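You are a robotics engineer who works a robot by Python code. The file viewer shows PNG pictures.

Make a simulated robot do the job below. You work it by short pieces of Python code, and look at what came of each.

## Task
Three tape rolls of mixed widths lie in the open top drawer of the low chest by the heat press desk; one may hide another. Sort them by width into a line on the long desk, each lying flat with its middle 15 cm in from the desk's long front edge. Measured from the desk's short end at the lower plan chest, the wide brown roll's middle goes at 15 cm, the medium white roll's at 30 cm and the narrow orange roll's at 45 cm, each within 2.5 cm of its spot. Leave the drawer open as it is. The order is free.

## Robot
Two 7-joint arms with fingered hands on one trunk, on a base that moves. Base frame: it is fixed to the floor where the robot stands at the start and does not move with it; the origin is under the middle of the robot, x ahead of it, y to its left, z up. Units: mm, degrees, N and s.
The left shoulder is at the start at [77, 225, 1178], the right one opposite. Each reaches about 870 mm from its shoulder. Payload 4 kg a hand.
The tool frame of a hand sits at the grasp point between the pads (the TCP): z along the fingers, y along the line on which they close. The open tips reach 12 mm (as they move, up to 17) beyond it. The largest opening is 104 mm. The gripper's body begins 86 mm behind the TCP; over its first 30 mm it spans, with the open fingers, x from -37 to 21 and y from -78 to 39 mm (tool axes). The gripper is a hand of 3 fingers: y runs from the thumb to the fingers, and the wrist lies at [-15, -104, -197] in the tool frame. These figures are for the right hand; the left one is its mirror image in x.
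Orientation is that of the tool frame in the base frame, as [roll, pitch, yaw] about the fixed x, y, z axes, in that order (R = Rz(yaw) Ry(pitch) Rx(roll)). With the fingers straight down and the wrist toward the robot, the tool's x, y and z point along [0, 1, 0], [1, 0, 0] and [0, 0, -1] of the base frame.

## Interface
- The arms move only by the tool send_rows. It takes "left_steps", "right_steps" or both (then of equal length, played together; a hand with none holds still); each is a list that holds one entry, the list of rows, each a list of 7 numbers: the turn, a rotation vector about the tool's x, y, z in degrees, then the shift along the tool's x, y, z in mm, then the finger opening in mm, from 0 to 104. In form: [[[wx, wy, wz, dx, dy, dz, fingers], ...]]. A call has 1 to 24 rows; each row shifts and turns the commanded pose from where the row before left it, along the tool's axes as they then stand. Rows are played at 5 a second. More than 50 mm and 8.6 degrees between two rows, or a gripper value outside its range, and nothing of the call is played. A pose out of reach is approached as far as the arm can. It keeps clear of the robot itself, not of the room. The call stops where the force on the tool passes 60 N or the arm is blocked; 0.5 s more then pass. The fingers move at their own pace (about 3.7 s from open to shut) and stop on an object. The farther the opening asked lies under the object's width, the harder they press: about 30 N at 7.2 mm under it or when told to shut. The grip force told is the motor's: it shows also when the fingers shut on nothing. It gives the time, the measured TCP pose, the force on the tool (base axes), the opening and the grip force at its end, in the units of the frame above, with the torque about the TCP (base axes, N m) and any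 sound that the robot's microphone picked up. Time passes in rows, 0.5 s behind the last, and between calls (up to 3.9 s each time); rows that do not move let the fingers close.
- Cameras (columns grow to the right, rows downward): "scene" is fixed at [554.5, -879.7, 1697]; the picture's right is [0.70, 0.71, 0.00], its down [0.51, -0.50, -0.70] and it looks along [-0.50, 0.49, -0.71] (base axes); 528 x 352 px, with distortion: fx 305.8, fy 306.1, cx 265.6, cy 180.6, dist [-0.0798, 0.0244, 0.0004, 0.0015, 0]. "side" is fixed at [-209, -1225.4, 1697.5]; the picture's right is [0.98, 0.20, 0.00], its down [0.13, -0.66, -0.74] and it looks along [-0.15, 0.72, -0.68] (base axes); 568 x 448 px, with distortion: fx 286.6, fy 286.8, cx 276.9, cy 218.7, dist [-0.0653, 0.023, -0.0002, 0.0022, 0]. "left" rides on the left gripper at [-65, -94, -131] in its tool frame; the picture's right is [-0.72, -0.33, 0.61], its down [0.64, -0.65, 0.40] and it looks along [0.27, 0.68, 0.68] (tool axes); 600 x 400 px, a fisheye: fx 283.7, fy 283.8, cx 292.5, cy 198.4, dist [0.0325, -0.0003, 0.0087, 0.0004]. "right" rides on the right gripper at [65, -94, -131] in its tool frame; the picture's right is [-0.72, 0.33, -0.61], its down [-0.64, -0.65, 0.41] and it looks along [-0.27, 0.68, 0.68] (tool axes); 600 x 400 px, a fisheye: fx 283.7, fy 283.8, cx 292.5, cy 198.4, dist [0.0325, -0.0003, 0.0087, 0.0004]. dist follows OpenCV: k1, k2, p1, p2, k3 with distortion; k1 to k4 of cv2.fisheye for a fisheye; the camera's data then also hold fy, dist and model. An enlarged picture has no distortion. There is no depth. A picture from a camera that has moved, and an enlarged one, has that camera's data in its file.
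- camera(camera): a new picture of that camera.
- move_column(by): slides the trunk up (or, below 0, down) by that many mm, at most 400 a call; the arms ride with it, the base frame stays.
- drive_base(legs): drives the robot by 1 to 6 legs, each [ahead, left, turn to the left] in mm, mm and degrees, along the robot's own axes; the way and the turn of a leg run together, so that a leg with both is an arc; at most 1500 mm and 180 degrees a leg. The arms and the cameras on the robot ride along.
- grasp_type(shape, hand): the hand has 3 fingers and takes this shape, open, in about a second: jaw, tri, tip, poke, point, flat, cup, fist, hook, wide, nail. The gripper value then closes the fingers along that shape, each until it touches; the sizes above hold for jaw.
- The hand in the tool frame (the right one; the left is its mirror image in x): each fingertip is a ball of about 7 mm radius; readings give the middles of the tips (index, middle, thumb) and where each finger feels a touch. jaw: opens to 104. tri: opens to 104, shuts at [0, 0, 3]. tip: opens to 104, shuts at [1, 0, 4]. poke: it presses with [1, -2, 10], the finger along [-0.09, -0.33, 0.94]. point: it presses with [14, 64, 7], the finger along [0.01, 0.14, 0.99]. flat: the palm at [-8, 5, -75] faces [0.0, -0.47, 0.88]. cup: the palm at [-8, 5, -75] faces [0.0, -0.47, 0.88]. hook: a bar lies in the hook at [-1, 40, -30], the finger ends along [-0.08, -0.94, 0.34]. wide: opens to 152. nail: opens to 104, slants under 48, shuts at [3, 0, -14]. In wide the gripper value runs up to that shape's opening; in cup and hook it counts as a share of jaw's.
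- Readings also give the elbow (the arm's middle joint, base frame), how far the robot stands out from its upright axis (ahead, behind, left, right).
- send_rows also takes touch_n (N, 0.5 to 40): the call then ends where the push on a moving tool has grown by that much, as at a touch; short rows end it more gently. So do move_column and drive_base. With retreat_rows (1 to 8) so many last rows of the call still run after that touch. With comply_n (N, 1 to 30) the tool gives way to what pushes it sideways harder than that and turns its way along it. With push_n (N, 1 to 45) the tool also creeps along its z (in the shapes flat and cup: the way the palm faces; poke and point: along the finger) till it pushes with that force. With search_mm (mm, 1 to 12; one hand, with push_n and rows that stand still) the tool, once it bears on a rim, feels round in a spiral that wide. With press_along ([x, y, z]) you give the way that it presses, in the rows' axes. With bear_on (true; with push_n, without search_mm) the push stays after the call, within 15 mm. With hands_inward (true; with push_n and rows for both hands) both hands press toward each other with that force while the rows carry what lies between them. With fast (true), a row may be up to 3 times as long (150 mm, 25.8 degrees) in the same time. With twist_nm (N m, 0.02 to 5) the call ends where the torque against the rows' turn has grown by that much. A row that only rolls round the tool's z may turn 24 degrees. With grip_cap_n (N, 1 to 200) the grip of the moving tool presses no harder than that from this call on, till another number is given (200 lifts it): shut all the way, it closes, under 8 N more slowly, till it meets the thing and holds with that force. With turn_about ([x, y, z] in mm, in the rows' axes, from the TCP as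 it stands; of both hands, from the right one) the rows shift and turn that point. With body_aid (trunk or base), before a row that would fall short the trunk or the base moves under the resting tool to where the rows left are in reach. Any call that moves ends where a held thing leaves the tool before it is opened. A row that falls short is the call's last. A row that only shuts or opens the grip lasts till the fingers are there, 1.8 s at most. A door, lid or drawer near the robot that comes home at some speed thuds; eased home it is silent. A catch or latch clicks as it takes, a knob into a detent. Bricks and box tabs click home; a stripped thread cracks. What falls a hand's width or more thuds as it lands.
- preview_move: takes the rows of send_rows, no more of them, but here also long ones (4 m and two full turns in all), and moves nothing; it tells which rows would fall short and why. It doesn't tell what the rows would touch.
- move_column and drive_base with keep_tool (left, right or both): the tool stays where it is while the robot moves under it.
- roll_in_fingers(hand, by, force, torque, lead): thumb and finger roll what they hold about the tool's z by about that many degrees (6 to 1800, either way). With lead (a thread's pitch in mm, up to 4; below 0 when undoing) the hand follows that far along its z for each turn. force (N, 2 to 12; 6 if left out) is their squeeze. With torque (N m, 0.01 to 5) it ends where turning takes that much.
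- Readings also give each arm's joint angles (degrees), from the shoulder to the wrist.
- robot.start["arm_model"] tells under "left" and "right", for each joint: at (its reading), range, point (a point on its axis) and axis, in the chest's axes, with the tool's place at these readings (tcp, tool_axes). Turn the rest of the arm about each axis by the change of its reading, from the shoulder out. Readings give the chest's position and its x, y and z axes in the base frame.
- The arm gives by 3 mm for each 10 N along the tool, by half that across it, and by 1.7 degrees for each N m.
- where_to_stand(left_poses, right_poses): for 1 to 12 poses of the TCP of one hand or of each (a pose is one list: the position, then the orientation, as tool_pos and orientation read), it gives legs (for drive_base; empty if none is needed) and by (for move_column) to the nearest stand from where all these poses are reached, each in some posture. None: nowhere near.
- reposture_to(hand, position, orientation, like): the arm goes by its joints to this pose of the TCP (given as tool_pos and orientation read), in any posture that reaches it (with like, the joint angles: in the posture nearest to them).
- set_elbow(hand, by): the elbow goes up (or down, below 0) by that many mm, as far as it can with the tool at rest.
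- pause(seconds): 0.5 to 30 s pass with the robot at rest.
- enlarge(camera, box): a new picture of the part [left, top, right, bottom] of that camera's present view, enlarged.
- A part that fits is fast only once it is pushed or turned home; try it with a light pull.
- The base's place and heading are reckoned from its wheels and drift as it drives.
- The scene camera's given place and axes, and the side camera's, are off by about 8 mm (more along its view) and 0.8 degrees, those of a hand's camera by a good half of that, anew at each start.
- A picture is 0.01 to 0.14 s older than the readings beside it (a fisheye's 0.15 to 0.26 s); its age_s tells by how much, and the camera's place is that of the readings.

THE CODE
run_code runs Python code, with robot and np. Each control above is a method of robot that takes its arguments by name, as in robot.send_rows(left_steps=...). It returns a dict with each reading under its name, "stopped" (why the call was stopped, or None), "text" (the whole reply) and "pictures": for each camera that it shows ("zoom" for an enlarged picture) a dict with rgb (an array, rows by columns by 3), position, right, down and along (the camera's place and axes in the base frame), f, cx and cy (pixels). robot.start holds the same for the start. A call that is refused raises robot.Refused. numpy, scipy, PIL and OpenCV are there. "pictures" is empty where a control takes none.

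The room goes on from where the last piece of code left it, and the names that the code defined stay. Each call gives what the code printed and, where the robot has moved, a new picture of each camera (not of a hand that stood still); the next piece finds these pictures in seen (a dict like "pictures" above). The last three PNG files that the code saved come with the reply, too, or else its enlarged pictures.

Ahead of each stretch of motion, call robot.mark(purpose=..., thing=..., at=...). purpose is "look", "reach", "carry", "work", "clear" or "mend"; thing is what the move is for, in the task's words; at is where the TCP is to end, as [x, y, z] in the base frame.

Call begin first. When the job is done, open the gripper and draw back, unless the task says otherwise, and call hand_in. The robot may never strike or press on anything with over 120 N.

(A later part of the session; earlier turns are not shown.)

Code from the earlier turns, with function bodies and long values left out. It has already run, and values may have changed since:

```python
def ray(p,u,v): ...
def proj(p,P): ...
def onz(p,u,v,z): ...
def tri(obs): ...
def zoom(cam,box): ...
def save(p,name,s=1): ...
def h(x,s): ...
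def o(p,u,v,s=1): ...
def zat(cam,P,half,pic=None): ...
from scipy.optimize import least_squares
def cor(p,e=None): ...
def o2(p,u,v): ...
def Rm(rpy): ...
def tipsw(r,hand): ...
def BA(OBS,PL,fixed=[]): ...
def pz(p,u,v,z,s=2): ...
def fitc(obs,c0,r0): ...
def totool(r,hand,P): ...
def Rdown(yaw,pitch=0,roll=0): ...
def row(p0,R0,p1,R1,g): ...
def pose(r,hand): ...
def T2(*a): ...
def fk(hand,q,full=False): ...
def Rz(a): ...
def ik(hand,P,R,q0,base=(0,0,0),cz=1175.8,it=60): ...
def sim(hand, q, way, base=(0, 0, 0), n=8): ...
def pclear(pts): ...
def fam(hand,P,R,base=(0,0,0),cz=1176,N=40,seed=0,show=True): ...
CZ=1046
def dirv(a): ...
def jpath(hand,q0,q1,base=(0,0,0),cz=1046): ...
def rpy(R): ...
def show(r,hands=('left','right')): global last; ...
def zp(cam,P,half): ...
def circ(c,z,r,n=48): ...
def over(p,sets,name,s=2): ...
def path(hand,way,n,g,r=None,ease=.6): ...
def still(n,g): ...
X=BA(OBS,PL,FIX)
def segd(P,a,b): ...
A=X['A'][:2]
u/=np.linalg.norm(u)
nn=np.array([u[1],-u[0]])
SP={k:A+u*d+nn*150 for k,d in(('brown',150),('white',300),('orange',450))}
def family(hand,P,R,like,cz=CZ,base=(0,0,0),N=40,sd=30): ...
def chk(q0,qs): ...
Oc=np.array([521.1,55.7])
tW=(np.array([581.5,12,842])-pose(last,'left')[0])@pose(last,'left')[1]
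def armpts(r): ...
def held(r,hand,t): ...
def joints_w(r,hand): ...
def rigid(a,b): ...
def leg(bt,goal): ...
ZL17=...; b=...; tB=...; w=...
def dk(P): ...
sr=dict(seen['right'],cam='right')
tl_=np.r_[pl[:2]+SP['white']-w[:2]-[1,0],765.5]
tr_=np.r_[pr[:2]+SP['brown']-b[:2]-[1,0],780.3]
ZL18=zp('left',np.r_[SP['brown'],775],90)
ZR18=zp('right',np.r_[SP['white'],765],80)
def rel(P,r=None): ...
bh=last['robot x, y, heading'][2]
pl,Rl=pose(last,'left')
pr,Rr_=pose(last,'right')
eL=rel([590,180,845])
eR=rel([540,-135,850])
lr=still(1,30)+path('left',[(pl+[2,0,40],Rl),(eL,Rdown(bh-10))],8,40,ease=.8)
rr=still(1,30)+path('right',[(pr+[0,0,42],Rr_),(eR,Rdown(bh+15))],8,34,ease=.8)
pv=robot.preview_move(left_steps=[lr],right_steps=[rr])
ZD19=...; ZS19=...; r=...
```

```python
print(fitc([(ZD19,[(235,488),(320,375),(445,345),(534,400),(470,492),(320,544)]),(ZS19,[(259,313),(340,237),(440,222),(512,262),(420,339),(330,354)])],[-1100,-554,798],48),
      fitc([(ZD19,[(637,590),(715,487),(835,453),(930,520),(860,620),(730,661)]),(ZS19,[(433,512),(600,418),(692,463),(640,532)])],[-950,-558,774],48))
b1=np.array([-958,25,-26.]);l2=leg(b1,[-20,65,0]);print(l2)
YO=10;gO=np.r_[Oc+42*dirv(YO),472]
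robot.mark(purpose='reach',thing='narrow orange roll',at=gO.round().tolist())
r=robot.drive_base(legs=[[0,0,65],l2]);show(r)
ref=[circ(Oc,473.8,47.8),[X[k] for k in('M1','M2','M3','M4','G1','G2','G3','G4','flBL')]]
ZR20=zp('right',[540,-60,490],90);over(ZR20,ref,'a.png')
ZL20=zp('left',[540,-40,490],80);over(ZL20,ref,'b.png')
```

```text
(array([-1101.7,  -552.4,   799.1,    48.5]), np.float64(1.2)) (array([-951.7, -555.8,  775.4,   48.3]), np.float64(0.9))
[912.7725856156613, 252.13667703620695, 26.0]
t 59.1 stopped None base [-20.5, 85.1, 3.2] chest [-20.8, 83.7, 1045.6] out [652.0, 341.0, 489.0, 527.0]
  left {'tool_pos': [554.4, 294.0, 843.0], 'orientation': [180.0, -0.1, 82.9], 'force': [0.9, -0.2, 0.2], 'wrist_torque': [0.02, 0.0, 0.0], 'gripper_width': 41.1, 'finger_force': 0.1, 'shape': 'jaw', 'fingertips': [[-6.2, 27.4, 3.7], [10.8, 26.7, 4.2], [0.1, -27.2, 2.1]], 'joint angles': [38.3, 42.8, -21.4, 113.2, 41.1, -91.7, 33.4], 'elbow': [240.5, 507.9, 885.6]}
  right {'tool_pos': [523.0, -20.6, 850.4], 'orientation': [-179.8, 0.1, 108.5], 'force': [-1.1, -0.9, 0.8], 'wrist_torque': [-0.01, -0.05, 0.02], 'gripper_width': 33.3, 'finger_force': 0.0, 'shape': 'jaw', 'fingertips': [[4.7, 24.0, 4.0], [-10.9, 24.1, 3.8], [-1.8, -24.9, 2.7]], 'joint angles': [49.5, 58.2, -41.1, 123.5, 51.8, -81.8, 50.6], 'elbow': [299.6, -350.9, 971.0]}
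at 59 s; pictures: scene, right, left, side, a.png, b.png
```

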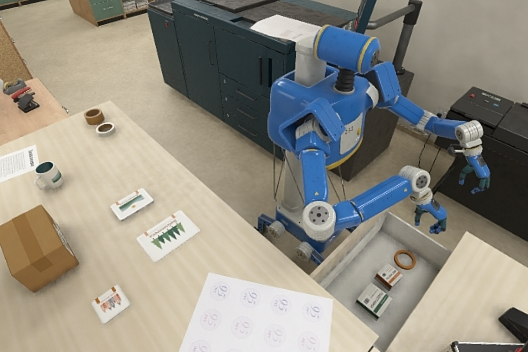

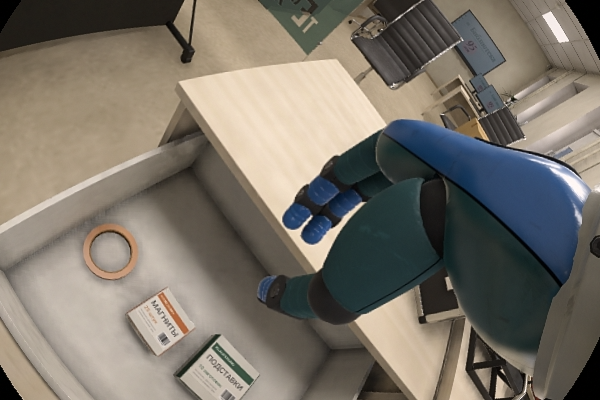

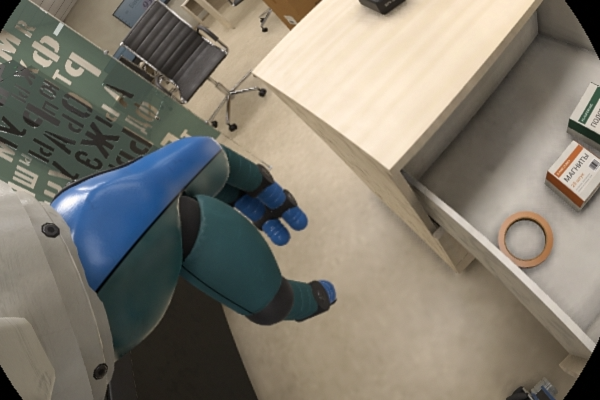

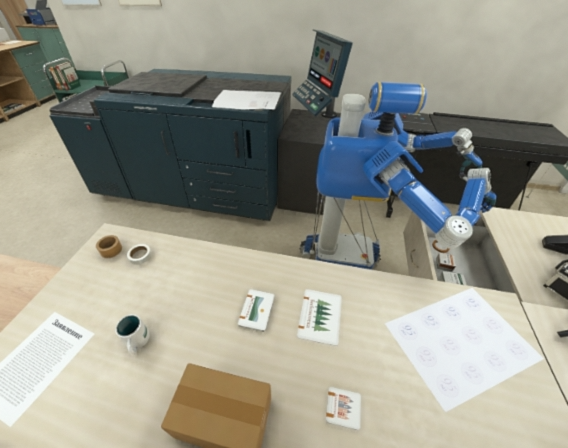

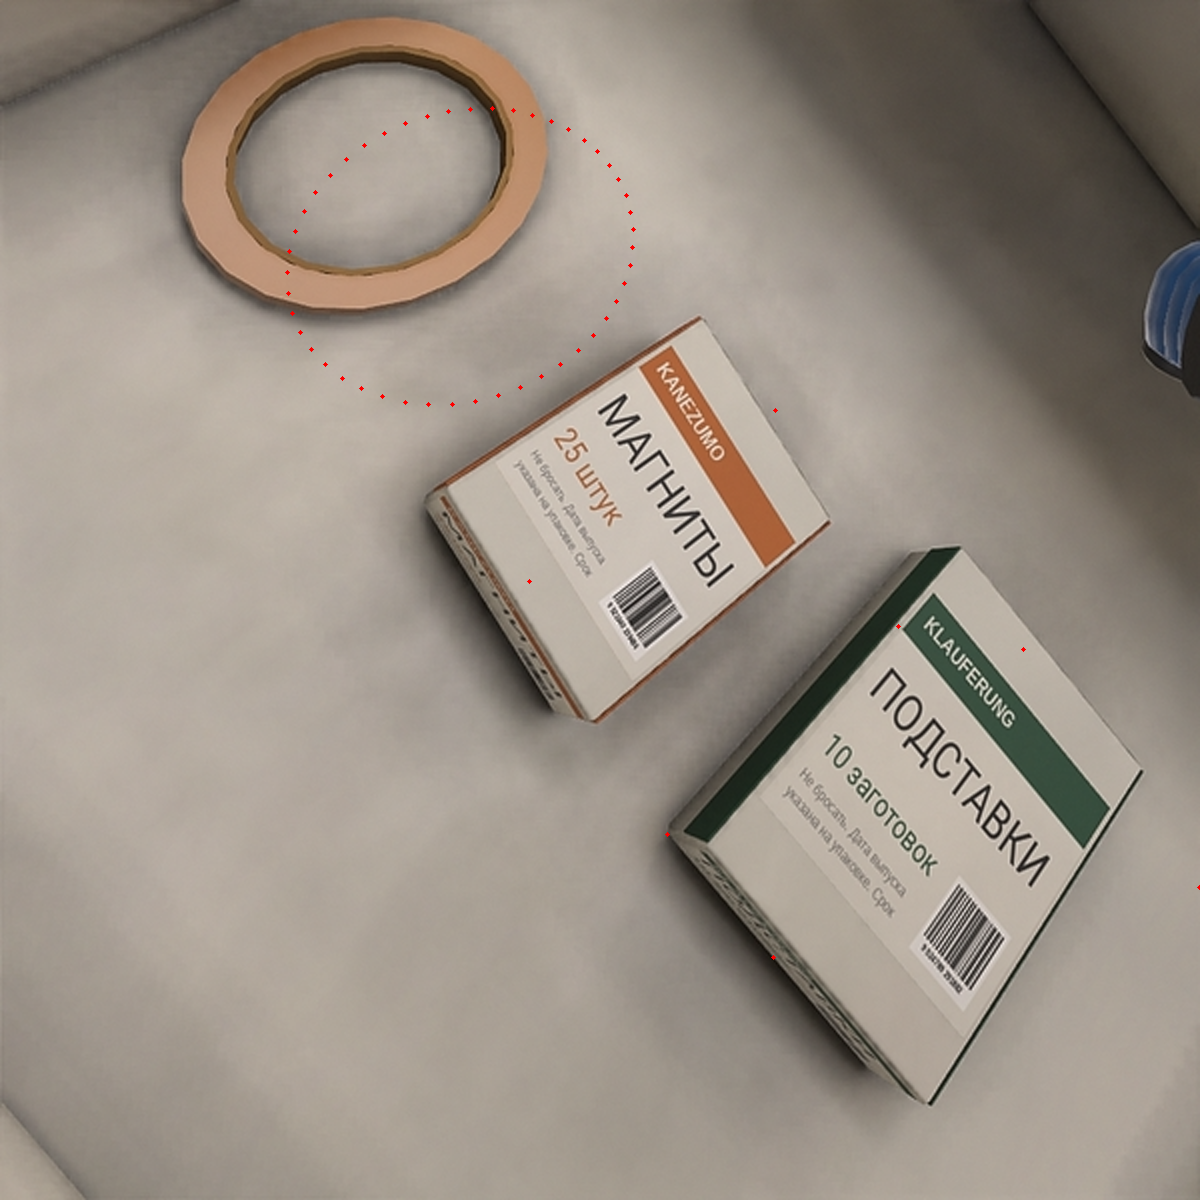

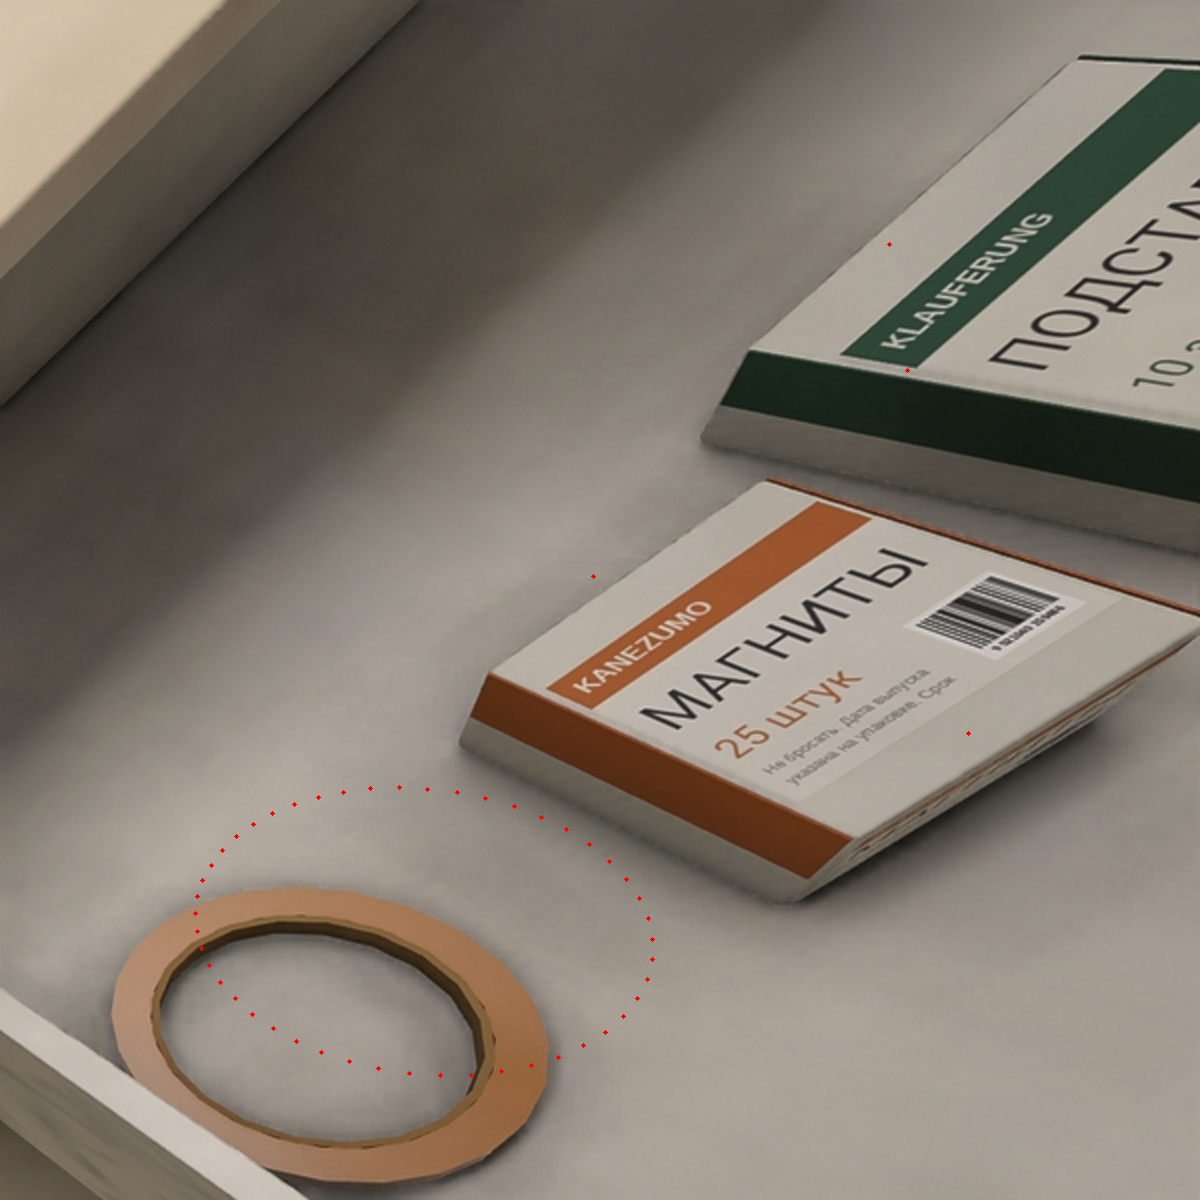

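```python
m={'M1':[(ZR20,700,316),(ZL20,490,674)],'M2':[(ZR20,831,522),(ZL20,768,479)],'M3':[(ZR20,598,724)],'M4':[(ZR20,441,482),(ZL20,853,838)],'G1':[(ZR20,957,546),(ZL20,749,351)],'G2':[(ZR20,1143,772),(ZL20,1080,55)],'G4':[(ZR20,707,842)],'G3':[(ZR20,931,1106)]}
Wp=[];Op=[]
for k,l in m.items():
    if len(l)>1: print(k,T2(*l),X[k].round(1))
    Wp.append(X[k]);Op.append(pz(*l[0],X[k][2]))
TW,res=rigid(Wp,Op);print(TW,res)
def w2o(P): P=np.array(P,float);P[:2]=Rz(TW[2])[:2,:2]@P[:2]+TW[:2];return P
def o2w(P): P=np.array(P,float);P[:2]=Rz(-TW[2])[:2,:2]@(P[:2]-TW[:2]);return P
bo=np.array(last['robot x, y, heading']);bt=np.r_[o2w(bo[:2]),bo[2]-TW[2]];print('true base',bt)
fo=fitc([(ZR20,[(182,175),(245,62),(385,16),(505,57),(548,135),(495,248),(355,310),(225,273)]),(ZL20,[(111,1005),(170,918),(290,886),(470,940),(548,1060),(500,1155),(385,1183)])],np.r_[w2o(Oc),474],48);print(fo,w2o(Oc))
pr,Rr_=pose(last,'right');prw=o2w(pr);Rrw=Rz(-TW[2])@Rr_;qr=last['right_joint angles']
for YO in (5,15):
    gO=np.r_[Oc+42*dirv(YO),472]
    sim('right',qr,[(prw,Rrw,CZ),(gO+[0,0,200],Rdown(YO),CZ),(gO,Rdown(YO),CZ)],base=bt,n=12)
    fam('right',gO,Rdown(YO),base=bt,cz=CZ)
```

```text
M1 (array([550.6,  -5.9, 514.4]), [0.6, 0.6]) [553.7 -46.5 509.1]
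M2 (array([545. , -85.9, 513. ]), [0.9, 0.9]) [ 543.9 -127.3  510.2]
M4 (array([473.2,   0.6, 515.7]), [0.2, 0.2]) [476.2 -37.6 509. ]
G1 (array([ 572.6, -123.4,  510.8]), [0.3, 0.3]) [ 571.5 -167.5  505.7]
G2 (array([ 576.6, -228.7,  510.1]), [0.7, 0.7]) [ 570.9 -273.6  505.7]
[-2.81645137 16.69882434  2.51850348] [[ 0.3 -0.8]
 [ 0.5 -0.1]
 [ 0.7 -0.5]
 [-0.5  0.4]
 [-0.9  0.6]
 [-0.7  0.3]
 [-0.2  0.2]
 [ 0.6 -0.3]]
true base [-14.66078166  69.11215671   0.68149652]
(array([515.2,  97.8, 475. ,  48. ]), np.float64(1.7)) [515.3326384   95.24321163]
right [563.  59. 672.] cz 1046 q [ 47.  30. -60.  97.  22. -76.  66.] err 0 elb [ 317. -252.  871.] wr [460.  35. 869.] panel 174
right [563.  59. 472.] cz 1046 q [ 39.  16. -68.  63.   7. -49.  71.] err 0 elb [ 279. -190.  810.] wr [460.  35. 669.] panel 52
   [ 18.  -8. -17.  62. -18. -46.  27.] elb [179. -94. 754.] panel 10
   [ 32.  12. -56.  63.   2. -50.  61.] elb [ 251. -179.  787.] panel 37
   [ 39.  16. -68.  63.   7. -49.  71.] elb [ 280. -190.  811.] panel 54
   [ 45.  18. -80.  63.  13. -48.  81.] elb [ 305. -192.  835.] panel 70
   [ 54.  18. -95.  63.  19. -45.  93.] elb [ 333. -184.  867.] panel 88
   [  61.   17. -107.   63.   23.  -43.  103.] elb [ 351. -169.  892.] panel 97
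right [562.  67. 672.] cz 1046 q [ 47.  31. -60.  97.  26. -70.  57.] err 0 elb [ 316. -260.  874.] wr [465.  25. 869.] panel 177
right [562.  67. 472.] cz 1046 q [ 38.  17. -67.  63.  12. -43.  60.] err 0 elb [ 279. -196.  811.] wr [465.  25. 669.] panel 53
   [ 18.  -8. -15.  62.  -9. -44.  11.] elb [179. -96. 754.] panel 10
   [ 31.  12. -53.  63.   6. -44.  46.] elb [ 247. -182.  785.] panel 36
   [ 37.  17. -65.  63.  11. -43.  58.] elb [ 274. -195.  807.] panel 53
   [ 47.  19. -83.  63.  16. -40.  73.] elb [ 310. -198.  842.] panel 77
   [ 56.  19. -98.  63.  20. -37.  88.] elb [ 338. -186.  876.] panel 93
at 59 s; pictures: none, as the robot has not moved
```

```python
YO=12.5;Oo=np.array([515.2,96.8]);gO=np.r_[Oo+42*dirv(YO),472]
pre=gO+[-6,-4,200]
qs=family('right',pre,Rdown(YO),[64,36,-84,97,34,-62,78],base=bo,sd=10)
cb_=np.array([bo[0],bo[1],CZ])
for q in qs[:5]:
    PP=np.array([Rz(bo[2])@fk('right',np.array(qr)*(1-s)+q*s)[0]+cb_ for s in np.linspace(0,1,20)]);print(q.round(),PP.max(0).round(),PP.min(0).round())
    sim('right',q,[(o2w(pre),Rdown(10),CZ),(o2w(gO),Rdown(10),CZ)],base=bt,n=12)
```

```text
[ 61.  37. -78.  99.  31. -67.  77.] [549. 104. 853.] [521. -18. 672.]
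right [562.  65. 472.] cz 1046 q [ 48.  19. -85.  63.  15. -44.  80.] err 0 elb [ 314. -193.  845.] wr [462.  32. 669.] panel 75
[ 72.  38. -92.  99.  35. -60.  88.] [549. 104. 853.] [521. -18. 672.]
right [562.  65. 472.] cz 1046 q [ 56.  19. -98.  63.  19. -41.  92.] err 0 elb [ 337. -183.  874.] wr [462.  32. 669.] panel 89
at 59 s; pictures: none, as the robot has not moved
```

```python
robot.mark(purpose='reach',thing='narrow orange roll',at=gO.round().tolist())
r=robot.reposture_to(hand='right',position=pre.tolist(),orientation=rpy(Rdown(YO)),like=[70,38,-90,99,35,-61,86]);show(r,['right'])
q=sim('right',r['right_joint angles'],[(o2w(pre),Rdown(10),CZ),(o2w(gO),Rdown(10),CZ)],base=bt,n=12)
_,_,pts=ik('right',o2w(gO),Rdown(10),q,bt,CZ)
if not r['stopped'] and pclear(pts)>70:
    r=robot.send_rows(right_steps=[path('right',[(np.r_[gO[:2],492],Rdown(YO))],6,28,ease=.9)]);show(r,['right'])
    tw=tipsw(r,'right');dn=tw.copy();dn[:,2]=474
    ZR21=zp('right',np.r_[Oo,474]+[15,0,0],115);over(ZR21,[circ(Oo,474,48),circ(Oo,462,36),tw,dn],'a.png')
    ZL21=zp('left',np.r_[Oo,474]+[25,0,0],45);over(ZL21,[circ(Oo,474,48),tw,dn],'b.png')
```

```text
t 60.9 stopped None base [-20.7, 85.0, 3.2] chest [-18.8, 85.9, 1046.9] out [653.0, 341.0, 489.0, 403.0]
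  right {'tool_pos': [550.1, 102.1, 671.3], 'orientation': [-179.9, -0.3, 102.4], 'force': [1.1, -0.7, 0.2], 'wrist_torque': [0.04, 0.0, -0.04], 'gripper_width': 33.3, 'finger_force': 0.3, 'shape': 'jaw', 'fingertips': [[4.7, 24.0, 4.0], [-10.9, 24.1, 3.8], [-1.8, -24.9, 2.7]], 'joint angles': [68.6, 37.8, -86.8, 99.4, 34.0, -62.8, 84.4], 'elbow': [374.4, -229.8, 975.6]}
right [562.  65. 472.] cz 1046 q [ 53.  19. -93.  63.  18. -42.  88.] err 0 elb [ 330. -187.  864.] wr [462.  32. 669.] panel 84
t 62.5 stopped None base [-20.7, 85.1, 3.2] chest [-19.6, 84.5, 1046.0] out [653.0, 341.0, 489.0, 350.0]
  right {'tool_pos': [554.6, 104.7, 493.4], 'orientation': [-180.0, 0.2, 102.3], 'force': [0.3, -0.2, -0.4], 'wrist_torque': [0.0, 0.01, -0.02], 'gripper_width': 28.3, 'finger_force': 0.0, 'shape': 'jaw', 'fingertips': [[6.3, 21.1, 3.6], [-10.8, 20.9, 3.6], [-0.2, -22.2, 3.3]], 'joint angles': [54.8, 21.8, -92.7, 69.0, 19.4, -45.8, 87.3], 'elbow': [342.3, -171.5, 875.7], "joints allow a turn about the tool's z of": [70.0, -80.0]}
at 63 s; pictures: scene, right, side, a.png, b.png
```

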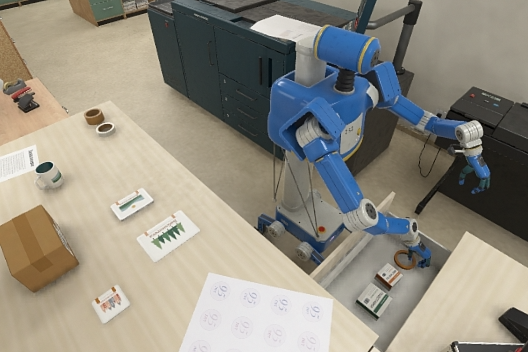

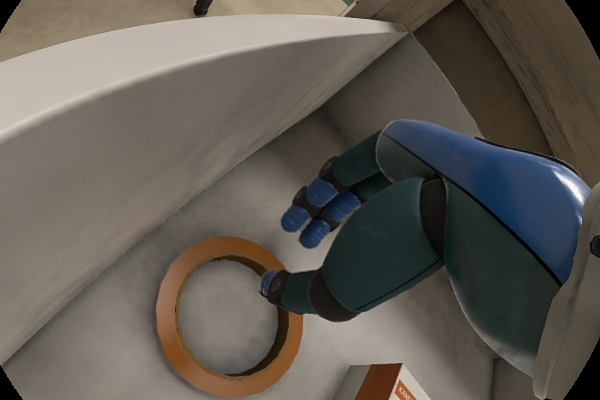

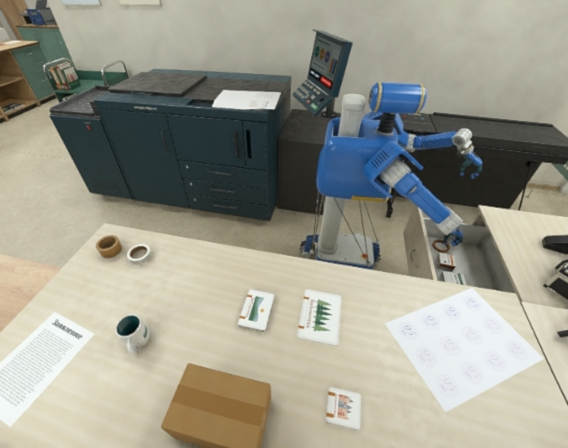

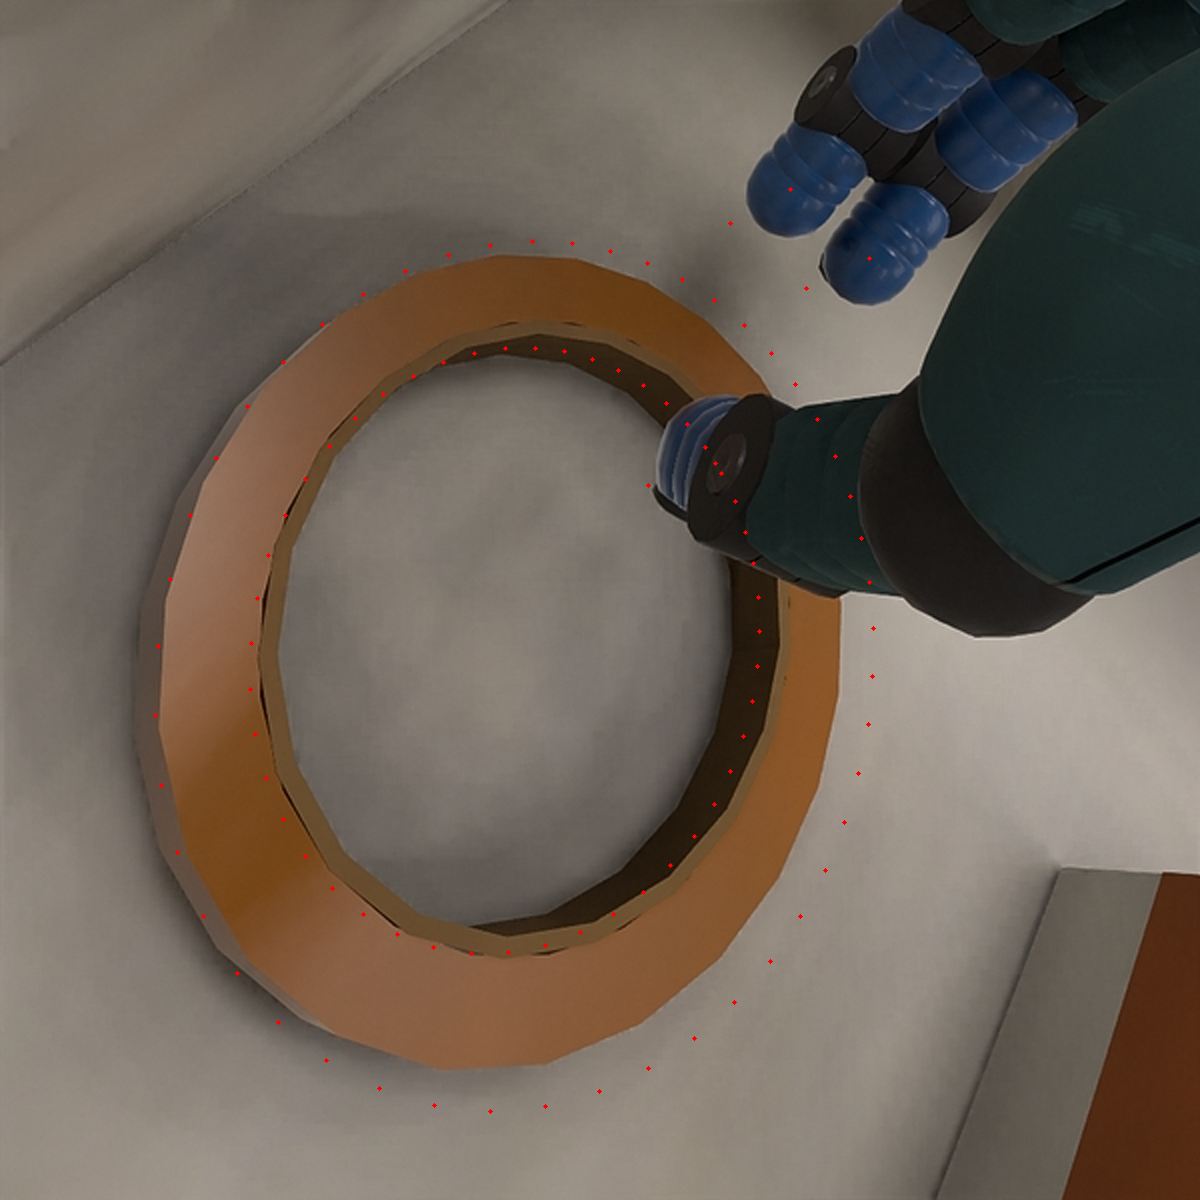

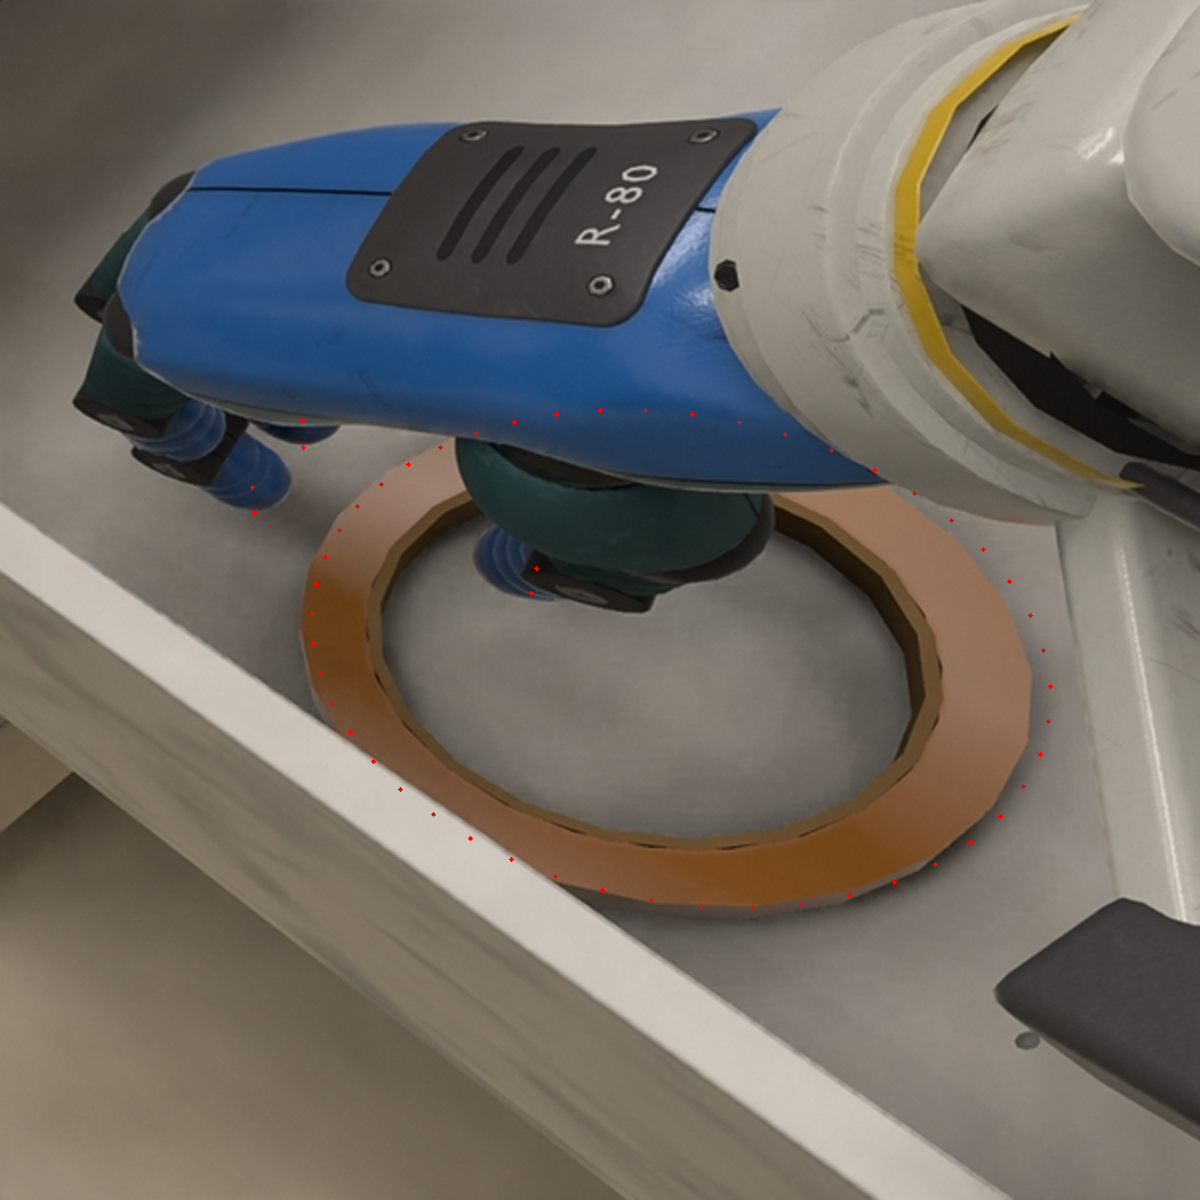

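```python
pts=[(160,725),(203,482),(325,325),(497,255),(648,282),(765,385),(839,693),(779,879),(639,1024),(443,1069),(340,1034),(190,847)]
def fit1(p,pts,c0,R0=48.2):
    s=least_squares(lambda x:[np.linalg.norm(pz(p,a,b_,x[2])[:2]-x[:2])-R0 for a,b_ in pts],c0);return s.x.round(1),np.abs(s.fun).max().round(1)
f1=fit1(ZR21,pts,[515,97,474]);print(f1)
pr,Rr_=pose(last,'right')
tg=np.r_[(f1[0][:2]+Oo)/2+42*dirv(YO),476.5];print(tg)
rows=path('right',[(tg,Rdown(YO,-2))],4,24,ease=.2)+[[0,0,0,0,0,1.2,24]]*9
r=robot.send_rows(right_steps=[rows],touch_n=2.5);show(r,['right'])
if r['stopped'] and r['right_tool_pos'][2]<477:
    r=robot.send_rows(right_steps=[still(3,0)],push_n=3,grip_cap_n=14);show(r,['right'])
    ZR22=zp('right',np.r_[Oo,474]+[25,0,0],90);save(ZR22,'a.png',1.5)
    ZS22=zp('scene',np.r_[Oc,474]+[25,0,0],14);save(ZS22,'b.png',2)
```

```text
(array([518. ,  96.1, 464.1]), np.float64(0.3))
[557.6044323  105.54046379 476.5       ]
t 64.7 stopped stopped in row 8 (right hand): the force on the tool changed by as much as was asked; the commanded pose now lies on the row's line, as far along as the tool got base [-20.7, 85.1, 3.2] chest [-19.8, 84.5, 1046.0] out [653.0, 341.0, 489.0, 342.0]
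  right {'tool_pos': [559.7, 106.4, 474.5], 'orientation': [178.1, -0.2, 102.8], 'force': [0.5, 0.6, 1.5], 'wrist_torque': [0.02, 0.05, -0.01], 'gripper_width': 24.0, 'finger_force': 0.0, 'shape': 'jaw', 'fingertips': [[6.1, 19.2, 4.6], [-11.2, 18.8, 3.9], [0.5, -20.5, 2.7]], 'touch': [None, None, [3.2, -23.0, 12.2]], 'joint angles': [52.3, 19.6, -92.3, 64.1, 14.3, -42.5, 89.1], 'elbow': [332.4, -162.2, 861.0], "joints allow a turn about the tool's z of": [60.0, -80.0]}
  {'stopped in row 8 (right hand)': "the force on the tool changed by as much as was asked; the commanded pose now lies on the row's line, as far along as the tool got"}
t 66.7 stopped None base [-20.7, 85.0, 3.2] chest [-20.1, 84.4, 1046.0] out [653.0, 341.0, 489.0, 341.0]
  right {'tool_pos': [559.6, 106.7, 473.1], 'orientation': [178.0, -0.1, 102.9], 'force': [0.3, -1.3, 2.9], 'mean force': [-0.01, -0.46, 2.91], 'wrist_torque': [0.01, 0.02, 0.03], 'gripper_width': 6.3, 'finger_force': 14.3, 'shape': 'jaw', 'fingertips': [[6.8, 7.5, 4.0], [-12.0, 8.7, 2.8], [-1.9, -14.0, 2.9]], 'touch': [[4.8, 3.7, 4.5], [-10.5, 4.2, 3.3], [0.0, -9.1, 3.6]], 'joint angles': [52.3, 19.4, -92.3, 64.0, 14.2, -42.5, 89.1], 'elbow': [328.9, -161.1, 861.3], "joints allow a turn about the tool's z of": [60.0, -80.0]}
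at 67 s; pictures: scene, right, side, a.png, b.png
```

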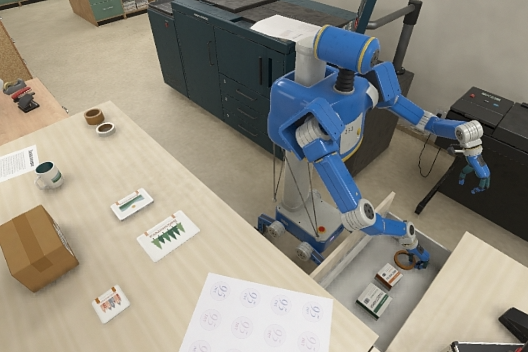

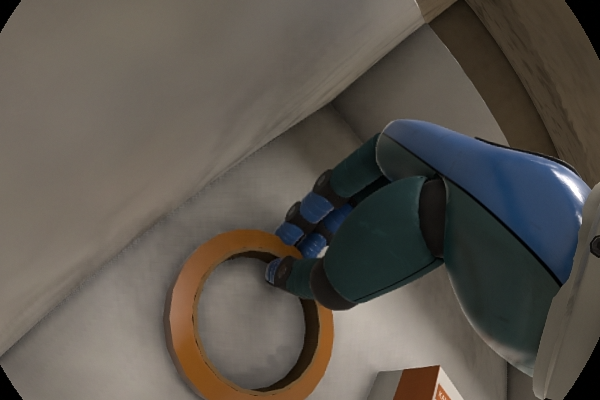

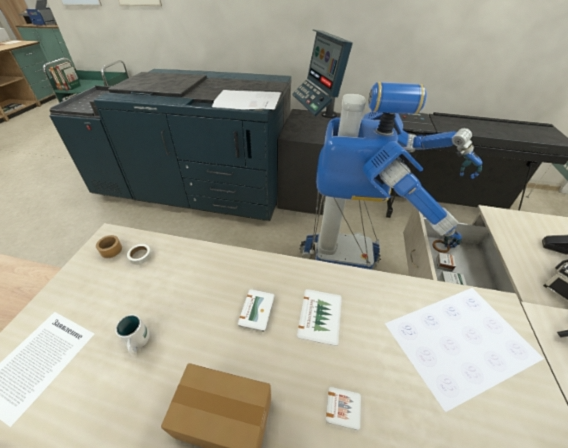

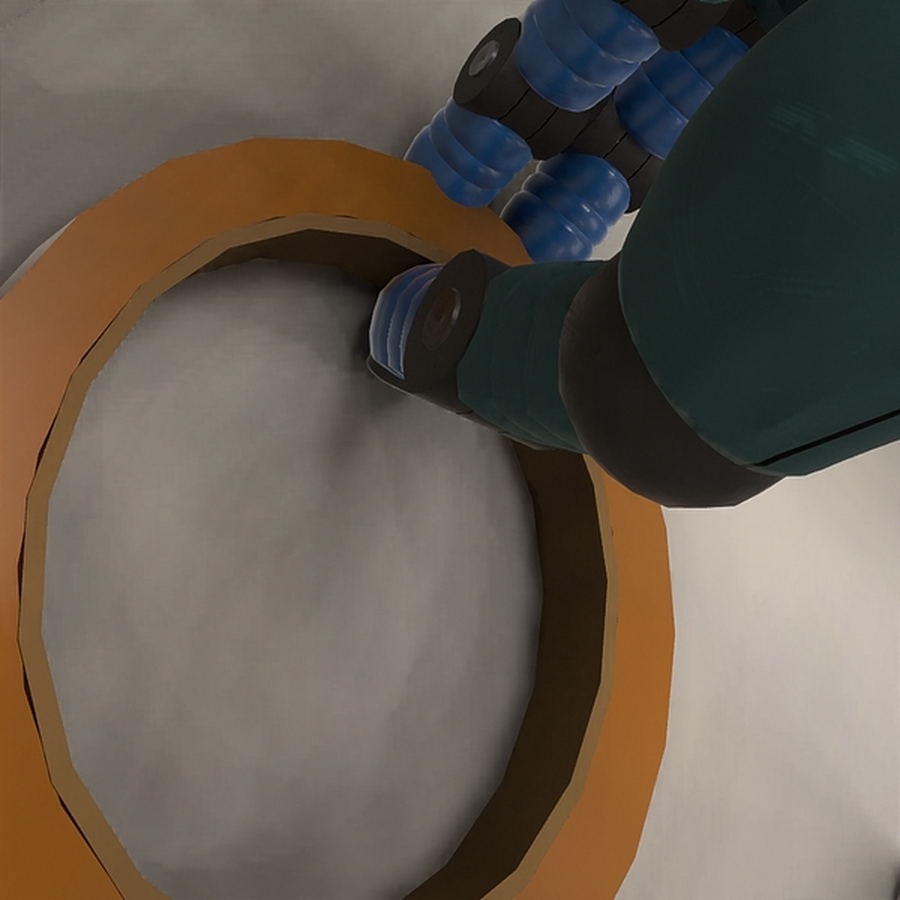

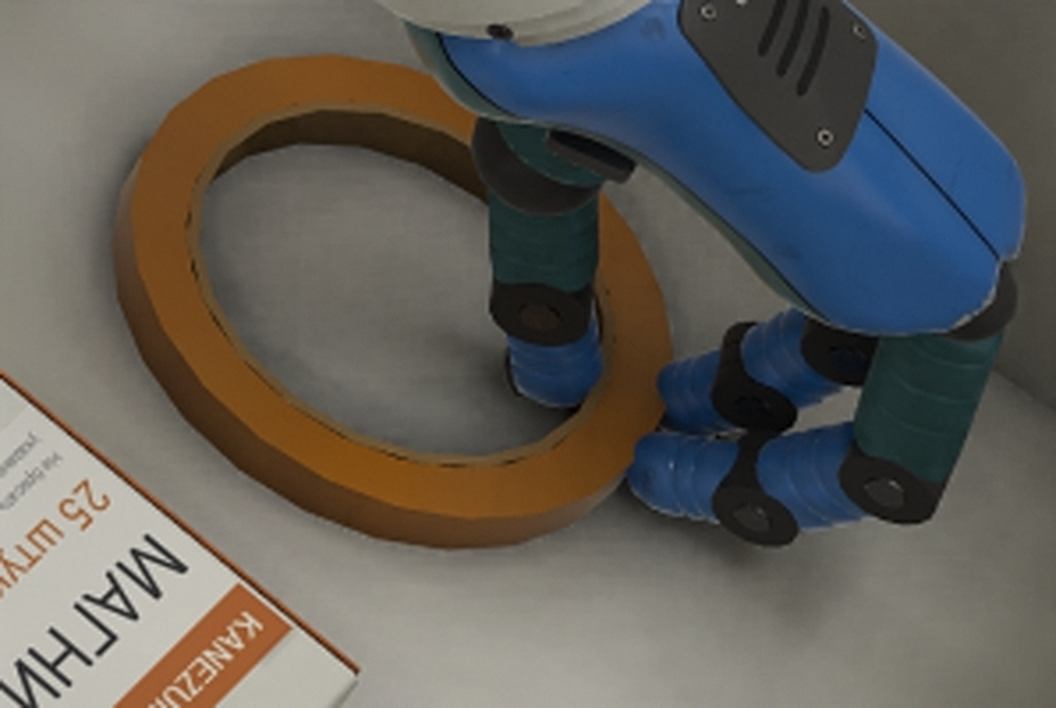

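```python
gOr=last;pr,Rr_=pose(last,'right');qr=last['right_joint angles'];bo=np.array(last['robot x, y, heading'])
tO=(np.r_[pr[:2]-44*dirv(12.9),473.5]-pr)@Rr_;print(tO)
for cen,yw in (([430,-520],-25),([450,-500],-20),([480,-480],-15)):
    Rc=Rdown(bo[2]+yw,-2);Pc=rel(cen+[812])-Rc@tO
    print(cen,o2w(rel(cen+[812])).round())
    sim('right',qr,[(pr,Rr_,CZ),([548,95,640],Rr_,CZ),([535,-100,780],Rdown(3,-2),CZ),(Pc,Rc,CZ),(Pc-[0,0,50],Rc,CZ)],base=bo,n=14)
```

```text
[ 6.98131346e-04 -4.39592366e+01 -1.93533358e+00]
[430, -520] [ 421. -446.  812.]
right [548  95 640] cz 1046 q [ 64.  37. -88.  98.  27. -60.  86.] err 0 elb [ 366. -233.  954.] wr [443.  55. 833.] panel 170
right [ 535 -100  780] cz 1046 q [ 69.  76. -82. 124.  43. -59.  81.] err 0 elb [ 275. -386. 1076.] wr [ 425. -121.  974.] panel 290
right [ 479. -427.  812.] cz 1046 q [ 61. 114. -87. 114.  60. -34.  64.] err 0 elb [  89. -436. 1158.] wr [ 370. -399. 1005.] panel 310
right [ 479. -427.  762.] cz 1046 q [ 57. 109. -91. 112.  48. -30.  76.] err 0 elb [ 111. -439. 1142.] wr [ 370. -399.  955.] panel 261
[450, -500] [ 441. -426.  812.]
right [548  95 640] cz 1046 q [ 64.  37. -88.  98.  27. -60.  86.] err 0 elb [ 366. -233.  954.] wr [443.  55. 833.] panel 170
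right [ 535 -100  780] cz 1046 q [ 69.  76. -82. 124.  43. -59.  81.] err 0 elb [ 275. -386. 1076.] wr [ 425. -121.  974.] panel 290
right [ 499. -402.  812.] cz 1046 q [ 63. 111. -87. 113.  62. -34.  60.] err 0 elb [ 106. -437. 1151.] wr [ 388. -384. 1005.] panel 312
right [ 499. -402.  762.] cz 1046 q [ 59. 106. -90. 111.  50. -30.  71.] err 0 elb [ 127. -440. 1134.] wr [ 388. -384.  955.] panel 263
[480, -480] [ 471. -405.  812.]
right [548  95 640] cz 1046 q [ 64.  37. -88.  98.  27. -60.  86.] err 0 elb [ 366. -233.  954.] wr [443.  55. 833.] panel 170
right [ 535 -100  780] cz 1046 q [ 69.  76. -82. 124.  43. -59.  81.] err 0 elb [ 275. -386. 1076.] wr [ 425. -121.  974.] panel 290
right [ 528. -376.  812.] cz 1046 q [ 65. 106. -86. 110.  64. -35.  55.] err 0 elb [ 133. -437. 1140.] wr [ 416. -368. 1005.] panel 318
right [ 528. -376.  762.] cz 1046 q [ 60. 101. -89. 108.  54. -30.  64.] err 0 elb [ 151. -438. 1123.] wr [ 416. -368.  955.] panel 270
at 67 s; pictures: none, as the robot has not moved
```

```python
robot.mark(purpose='carry',thing='narrow orange roll',at=[-765,-590,762])
r=robot.send_rows(right_steps=[path('right',[(pr+[-2,-3,60],Rr_),([548,85,680],Rr_),([542,40,795],Rdown(8,-2))],10,0,ease=.95)]);show(r,['right'])
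ho=held(r,'right',tO)
ZR23=zp('right',ho+[25,0,0],90);save(ZR23,'a.png',1.5)
ZS23=zp('scene',o2w(ho)+[25,0,0],17);save(ZS23,'b.png',2)
CEN=[440,-540,815];yw=-25
Rc=Rdown(bo[2]+yw,-2);Pc=rel(CEN)-Rc@tO;qr=r['right_joint angles']
for q in family('right',Pc,Rc,[15,62,-15,114,55,-78,35],base=bo,sd=18)[:7]:
    PP=np.array([o2w(Rz(bo[2])@fk('right',np.array(qr)*(1-s)+q*s)[0]+cb_) for s in np.linspace(0,1,20)]);print(q.round(),PP.max(0).round(),PP.min(0).round(),ik('right',Pc,Rc,q,bo,CZ)[2][3].round())
```

```text
t 69.0 stopped None base [-20.7, 85.1, 3.2] chest [-20.3, 84.0, 1044.3] out [653.0, 341.0, 489.0, 467.0]
  right {'tool_pos': [540.5, 42.3, 795.3], 'orientation': [177.9, 0.2, 97.9], 'force': [-0.7, 0.2, -0.7], 'wrist_torque': [0.0, -0.02, -0.02], 'gripper_width': 6.2, 'finger_force': 14.0, 'shape': 'jaw', 'fingertips': [[4.4, 7.9, 3.4], [-11.0, 9.2, 4.2], [-1.9, -14.0, 2.9]], 'touch': [[4.6, 4.0, 4.6], [-11.1, 4.4, 3.4], [0.0, -8.7, 3.9]], 'joint angles': [74.8, 53.7, -78.8, 117.2, 43.8, -72.7, 83.6], 'elbow': [357.7, -294.2, 1047.3], "joints allow a turn about the tool's z of": [110.0, -220.0]}
[ -9.  65.  21. 107.  50. -73.  29.] [578.   5. 815.] [ 471. -482.  796.] [  72. -430.  921.]
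[-14.  76.  17. 106.  56. -64.  36.] [567.   5. 815.] [ 471. -482.  775.] [  62. -449.  976.]
[ -1.  52.  27. 107.  42. -84.  19.] [596.   6. 839.] [ 471. -482.  798.] [  96. -394.  860.]
[-20.  86.  14. 106.  61. -55.  43.] [559.   5. 815.] [ 471. -482.  760.] [  62. -456. 1030.]
[-25.  94.  13. 105.  64. -48.  47.] [555.   5. 815.] [ 471. -482.  749.] [  68. -455. 1072.]
[-33. 101.  15. 105.  66. -41.  52.] [552.   5. 815.] [ 470. -482.  741.] [  77. -450. 1110.]
[ -1. 115. -28. 107.  69. -28.  61.] [551.   5. 815.] [ 471. -482.  741.] [ 104. -428. 1172.]
at 69 s; pictures: scene, right, side, a.png, b.png
```

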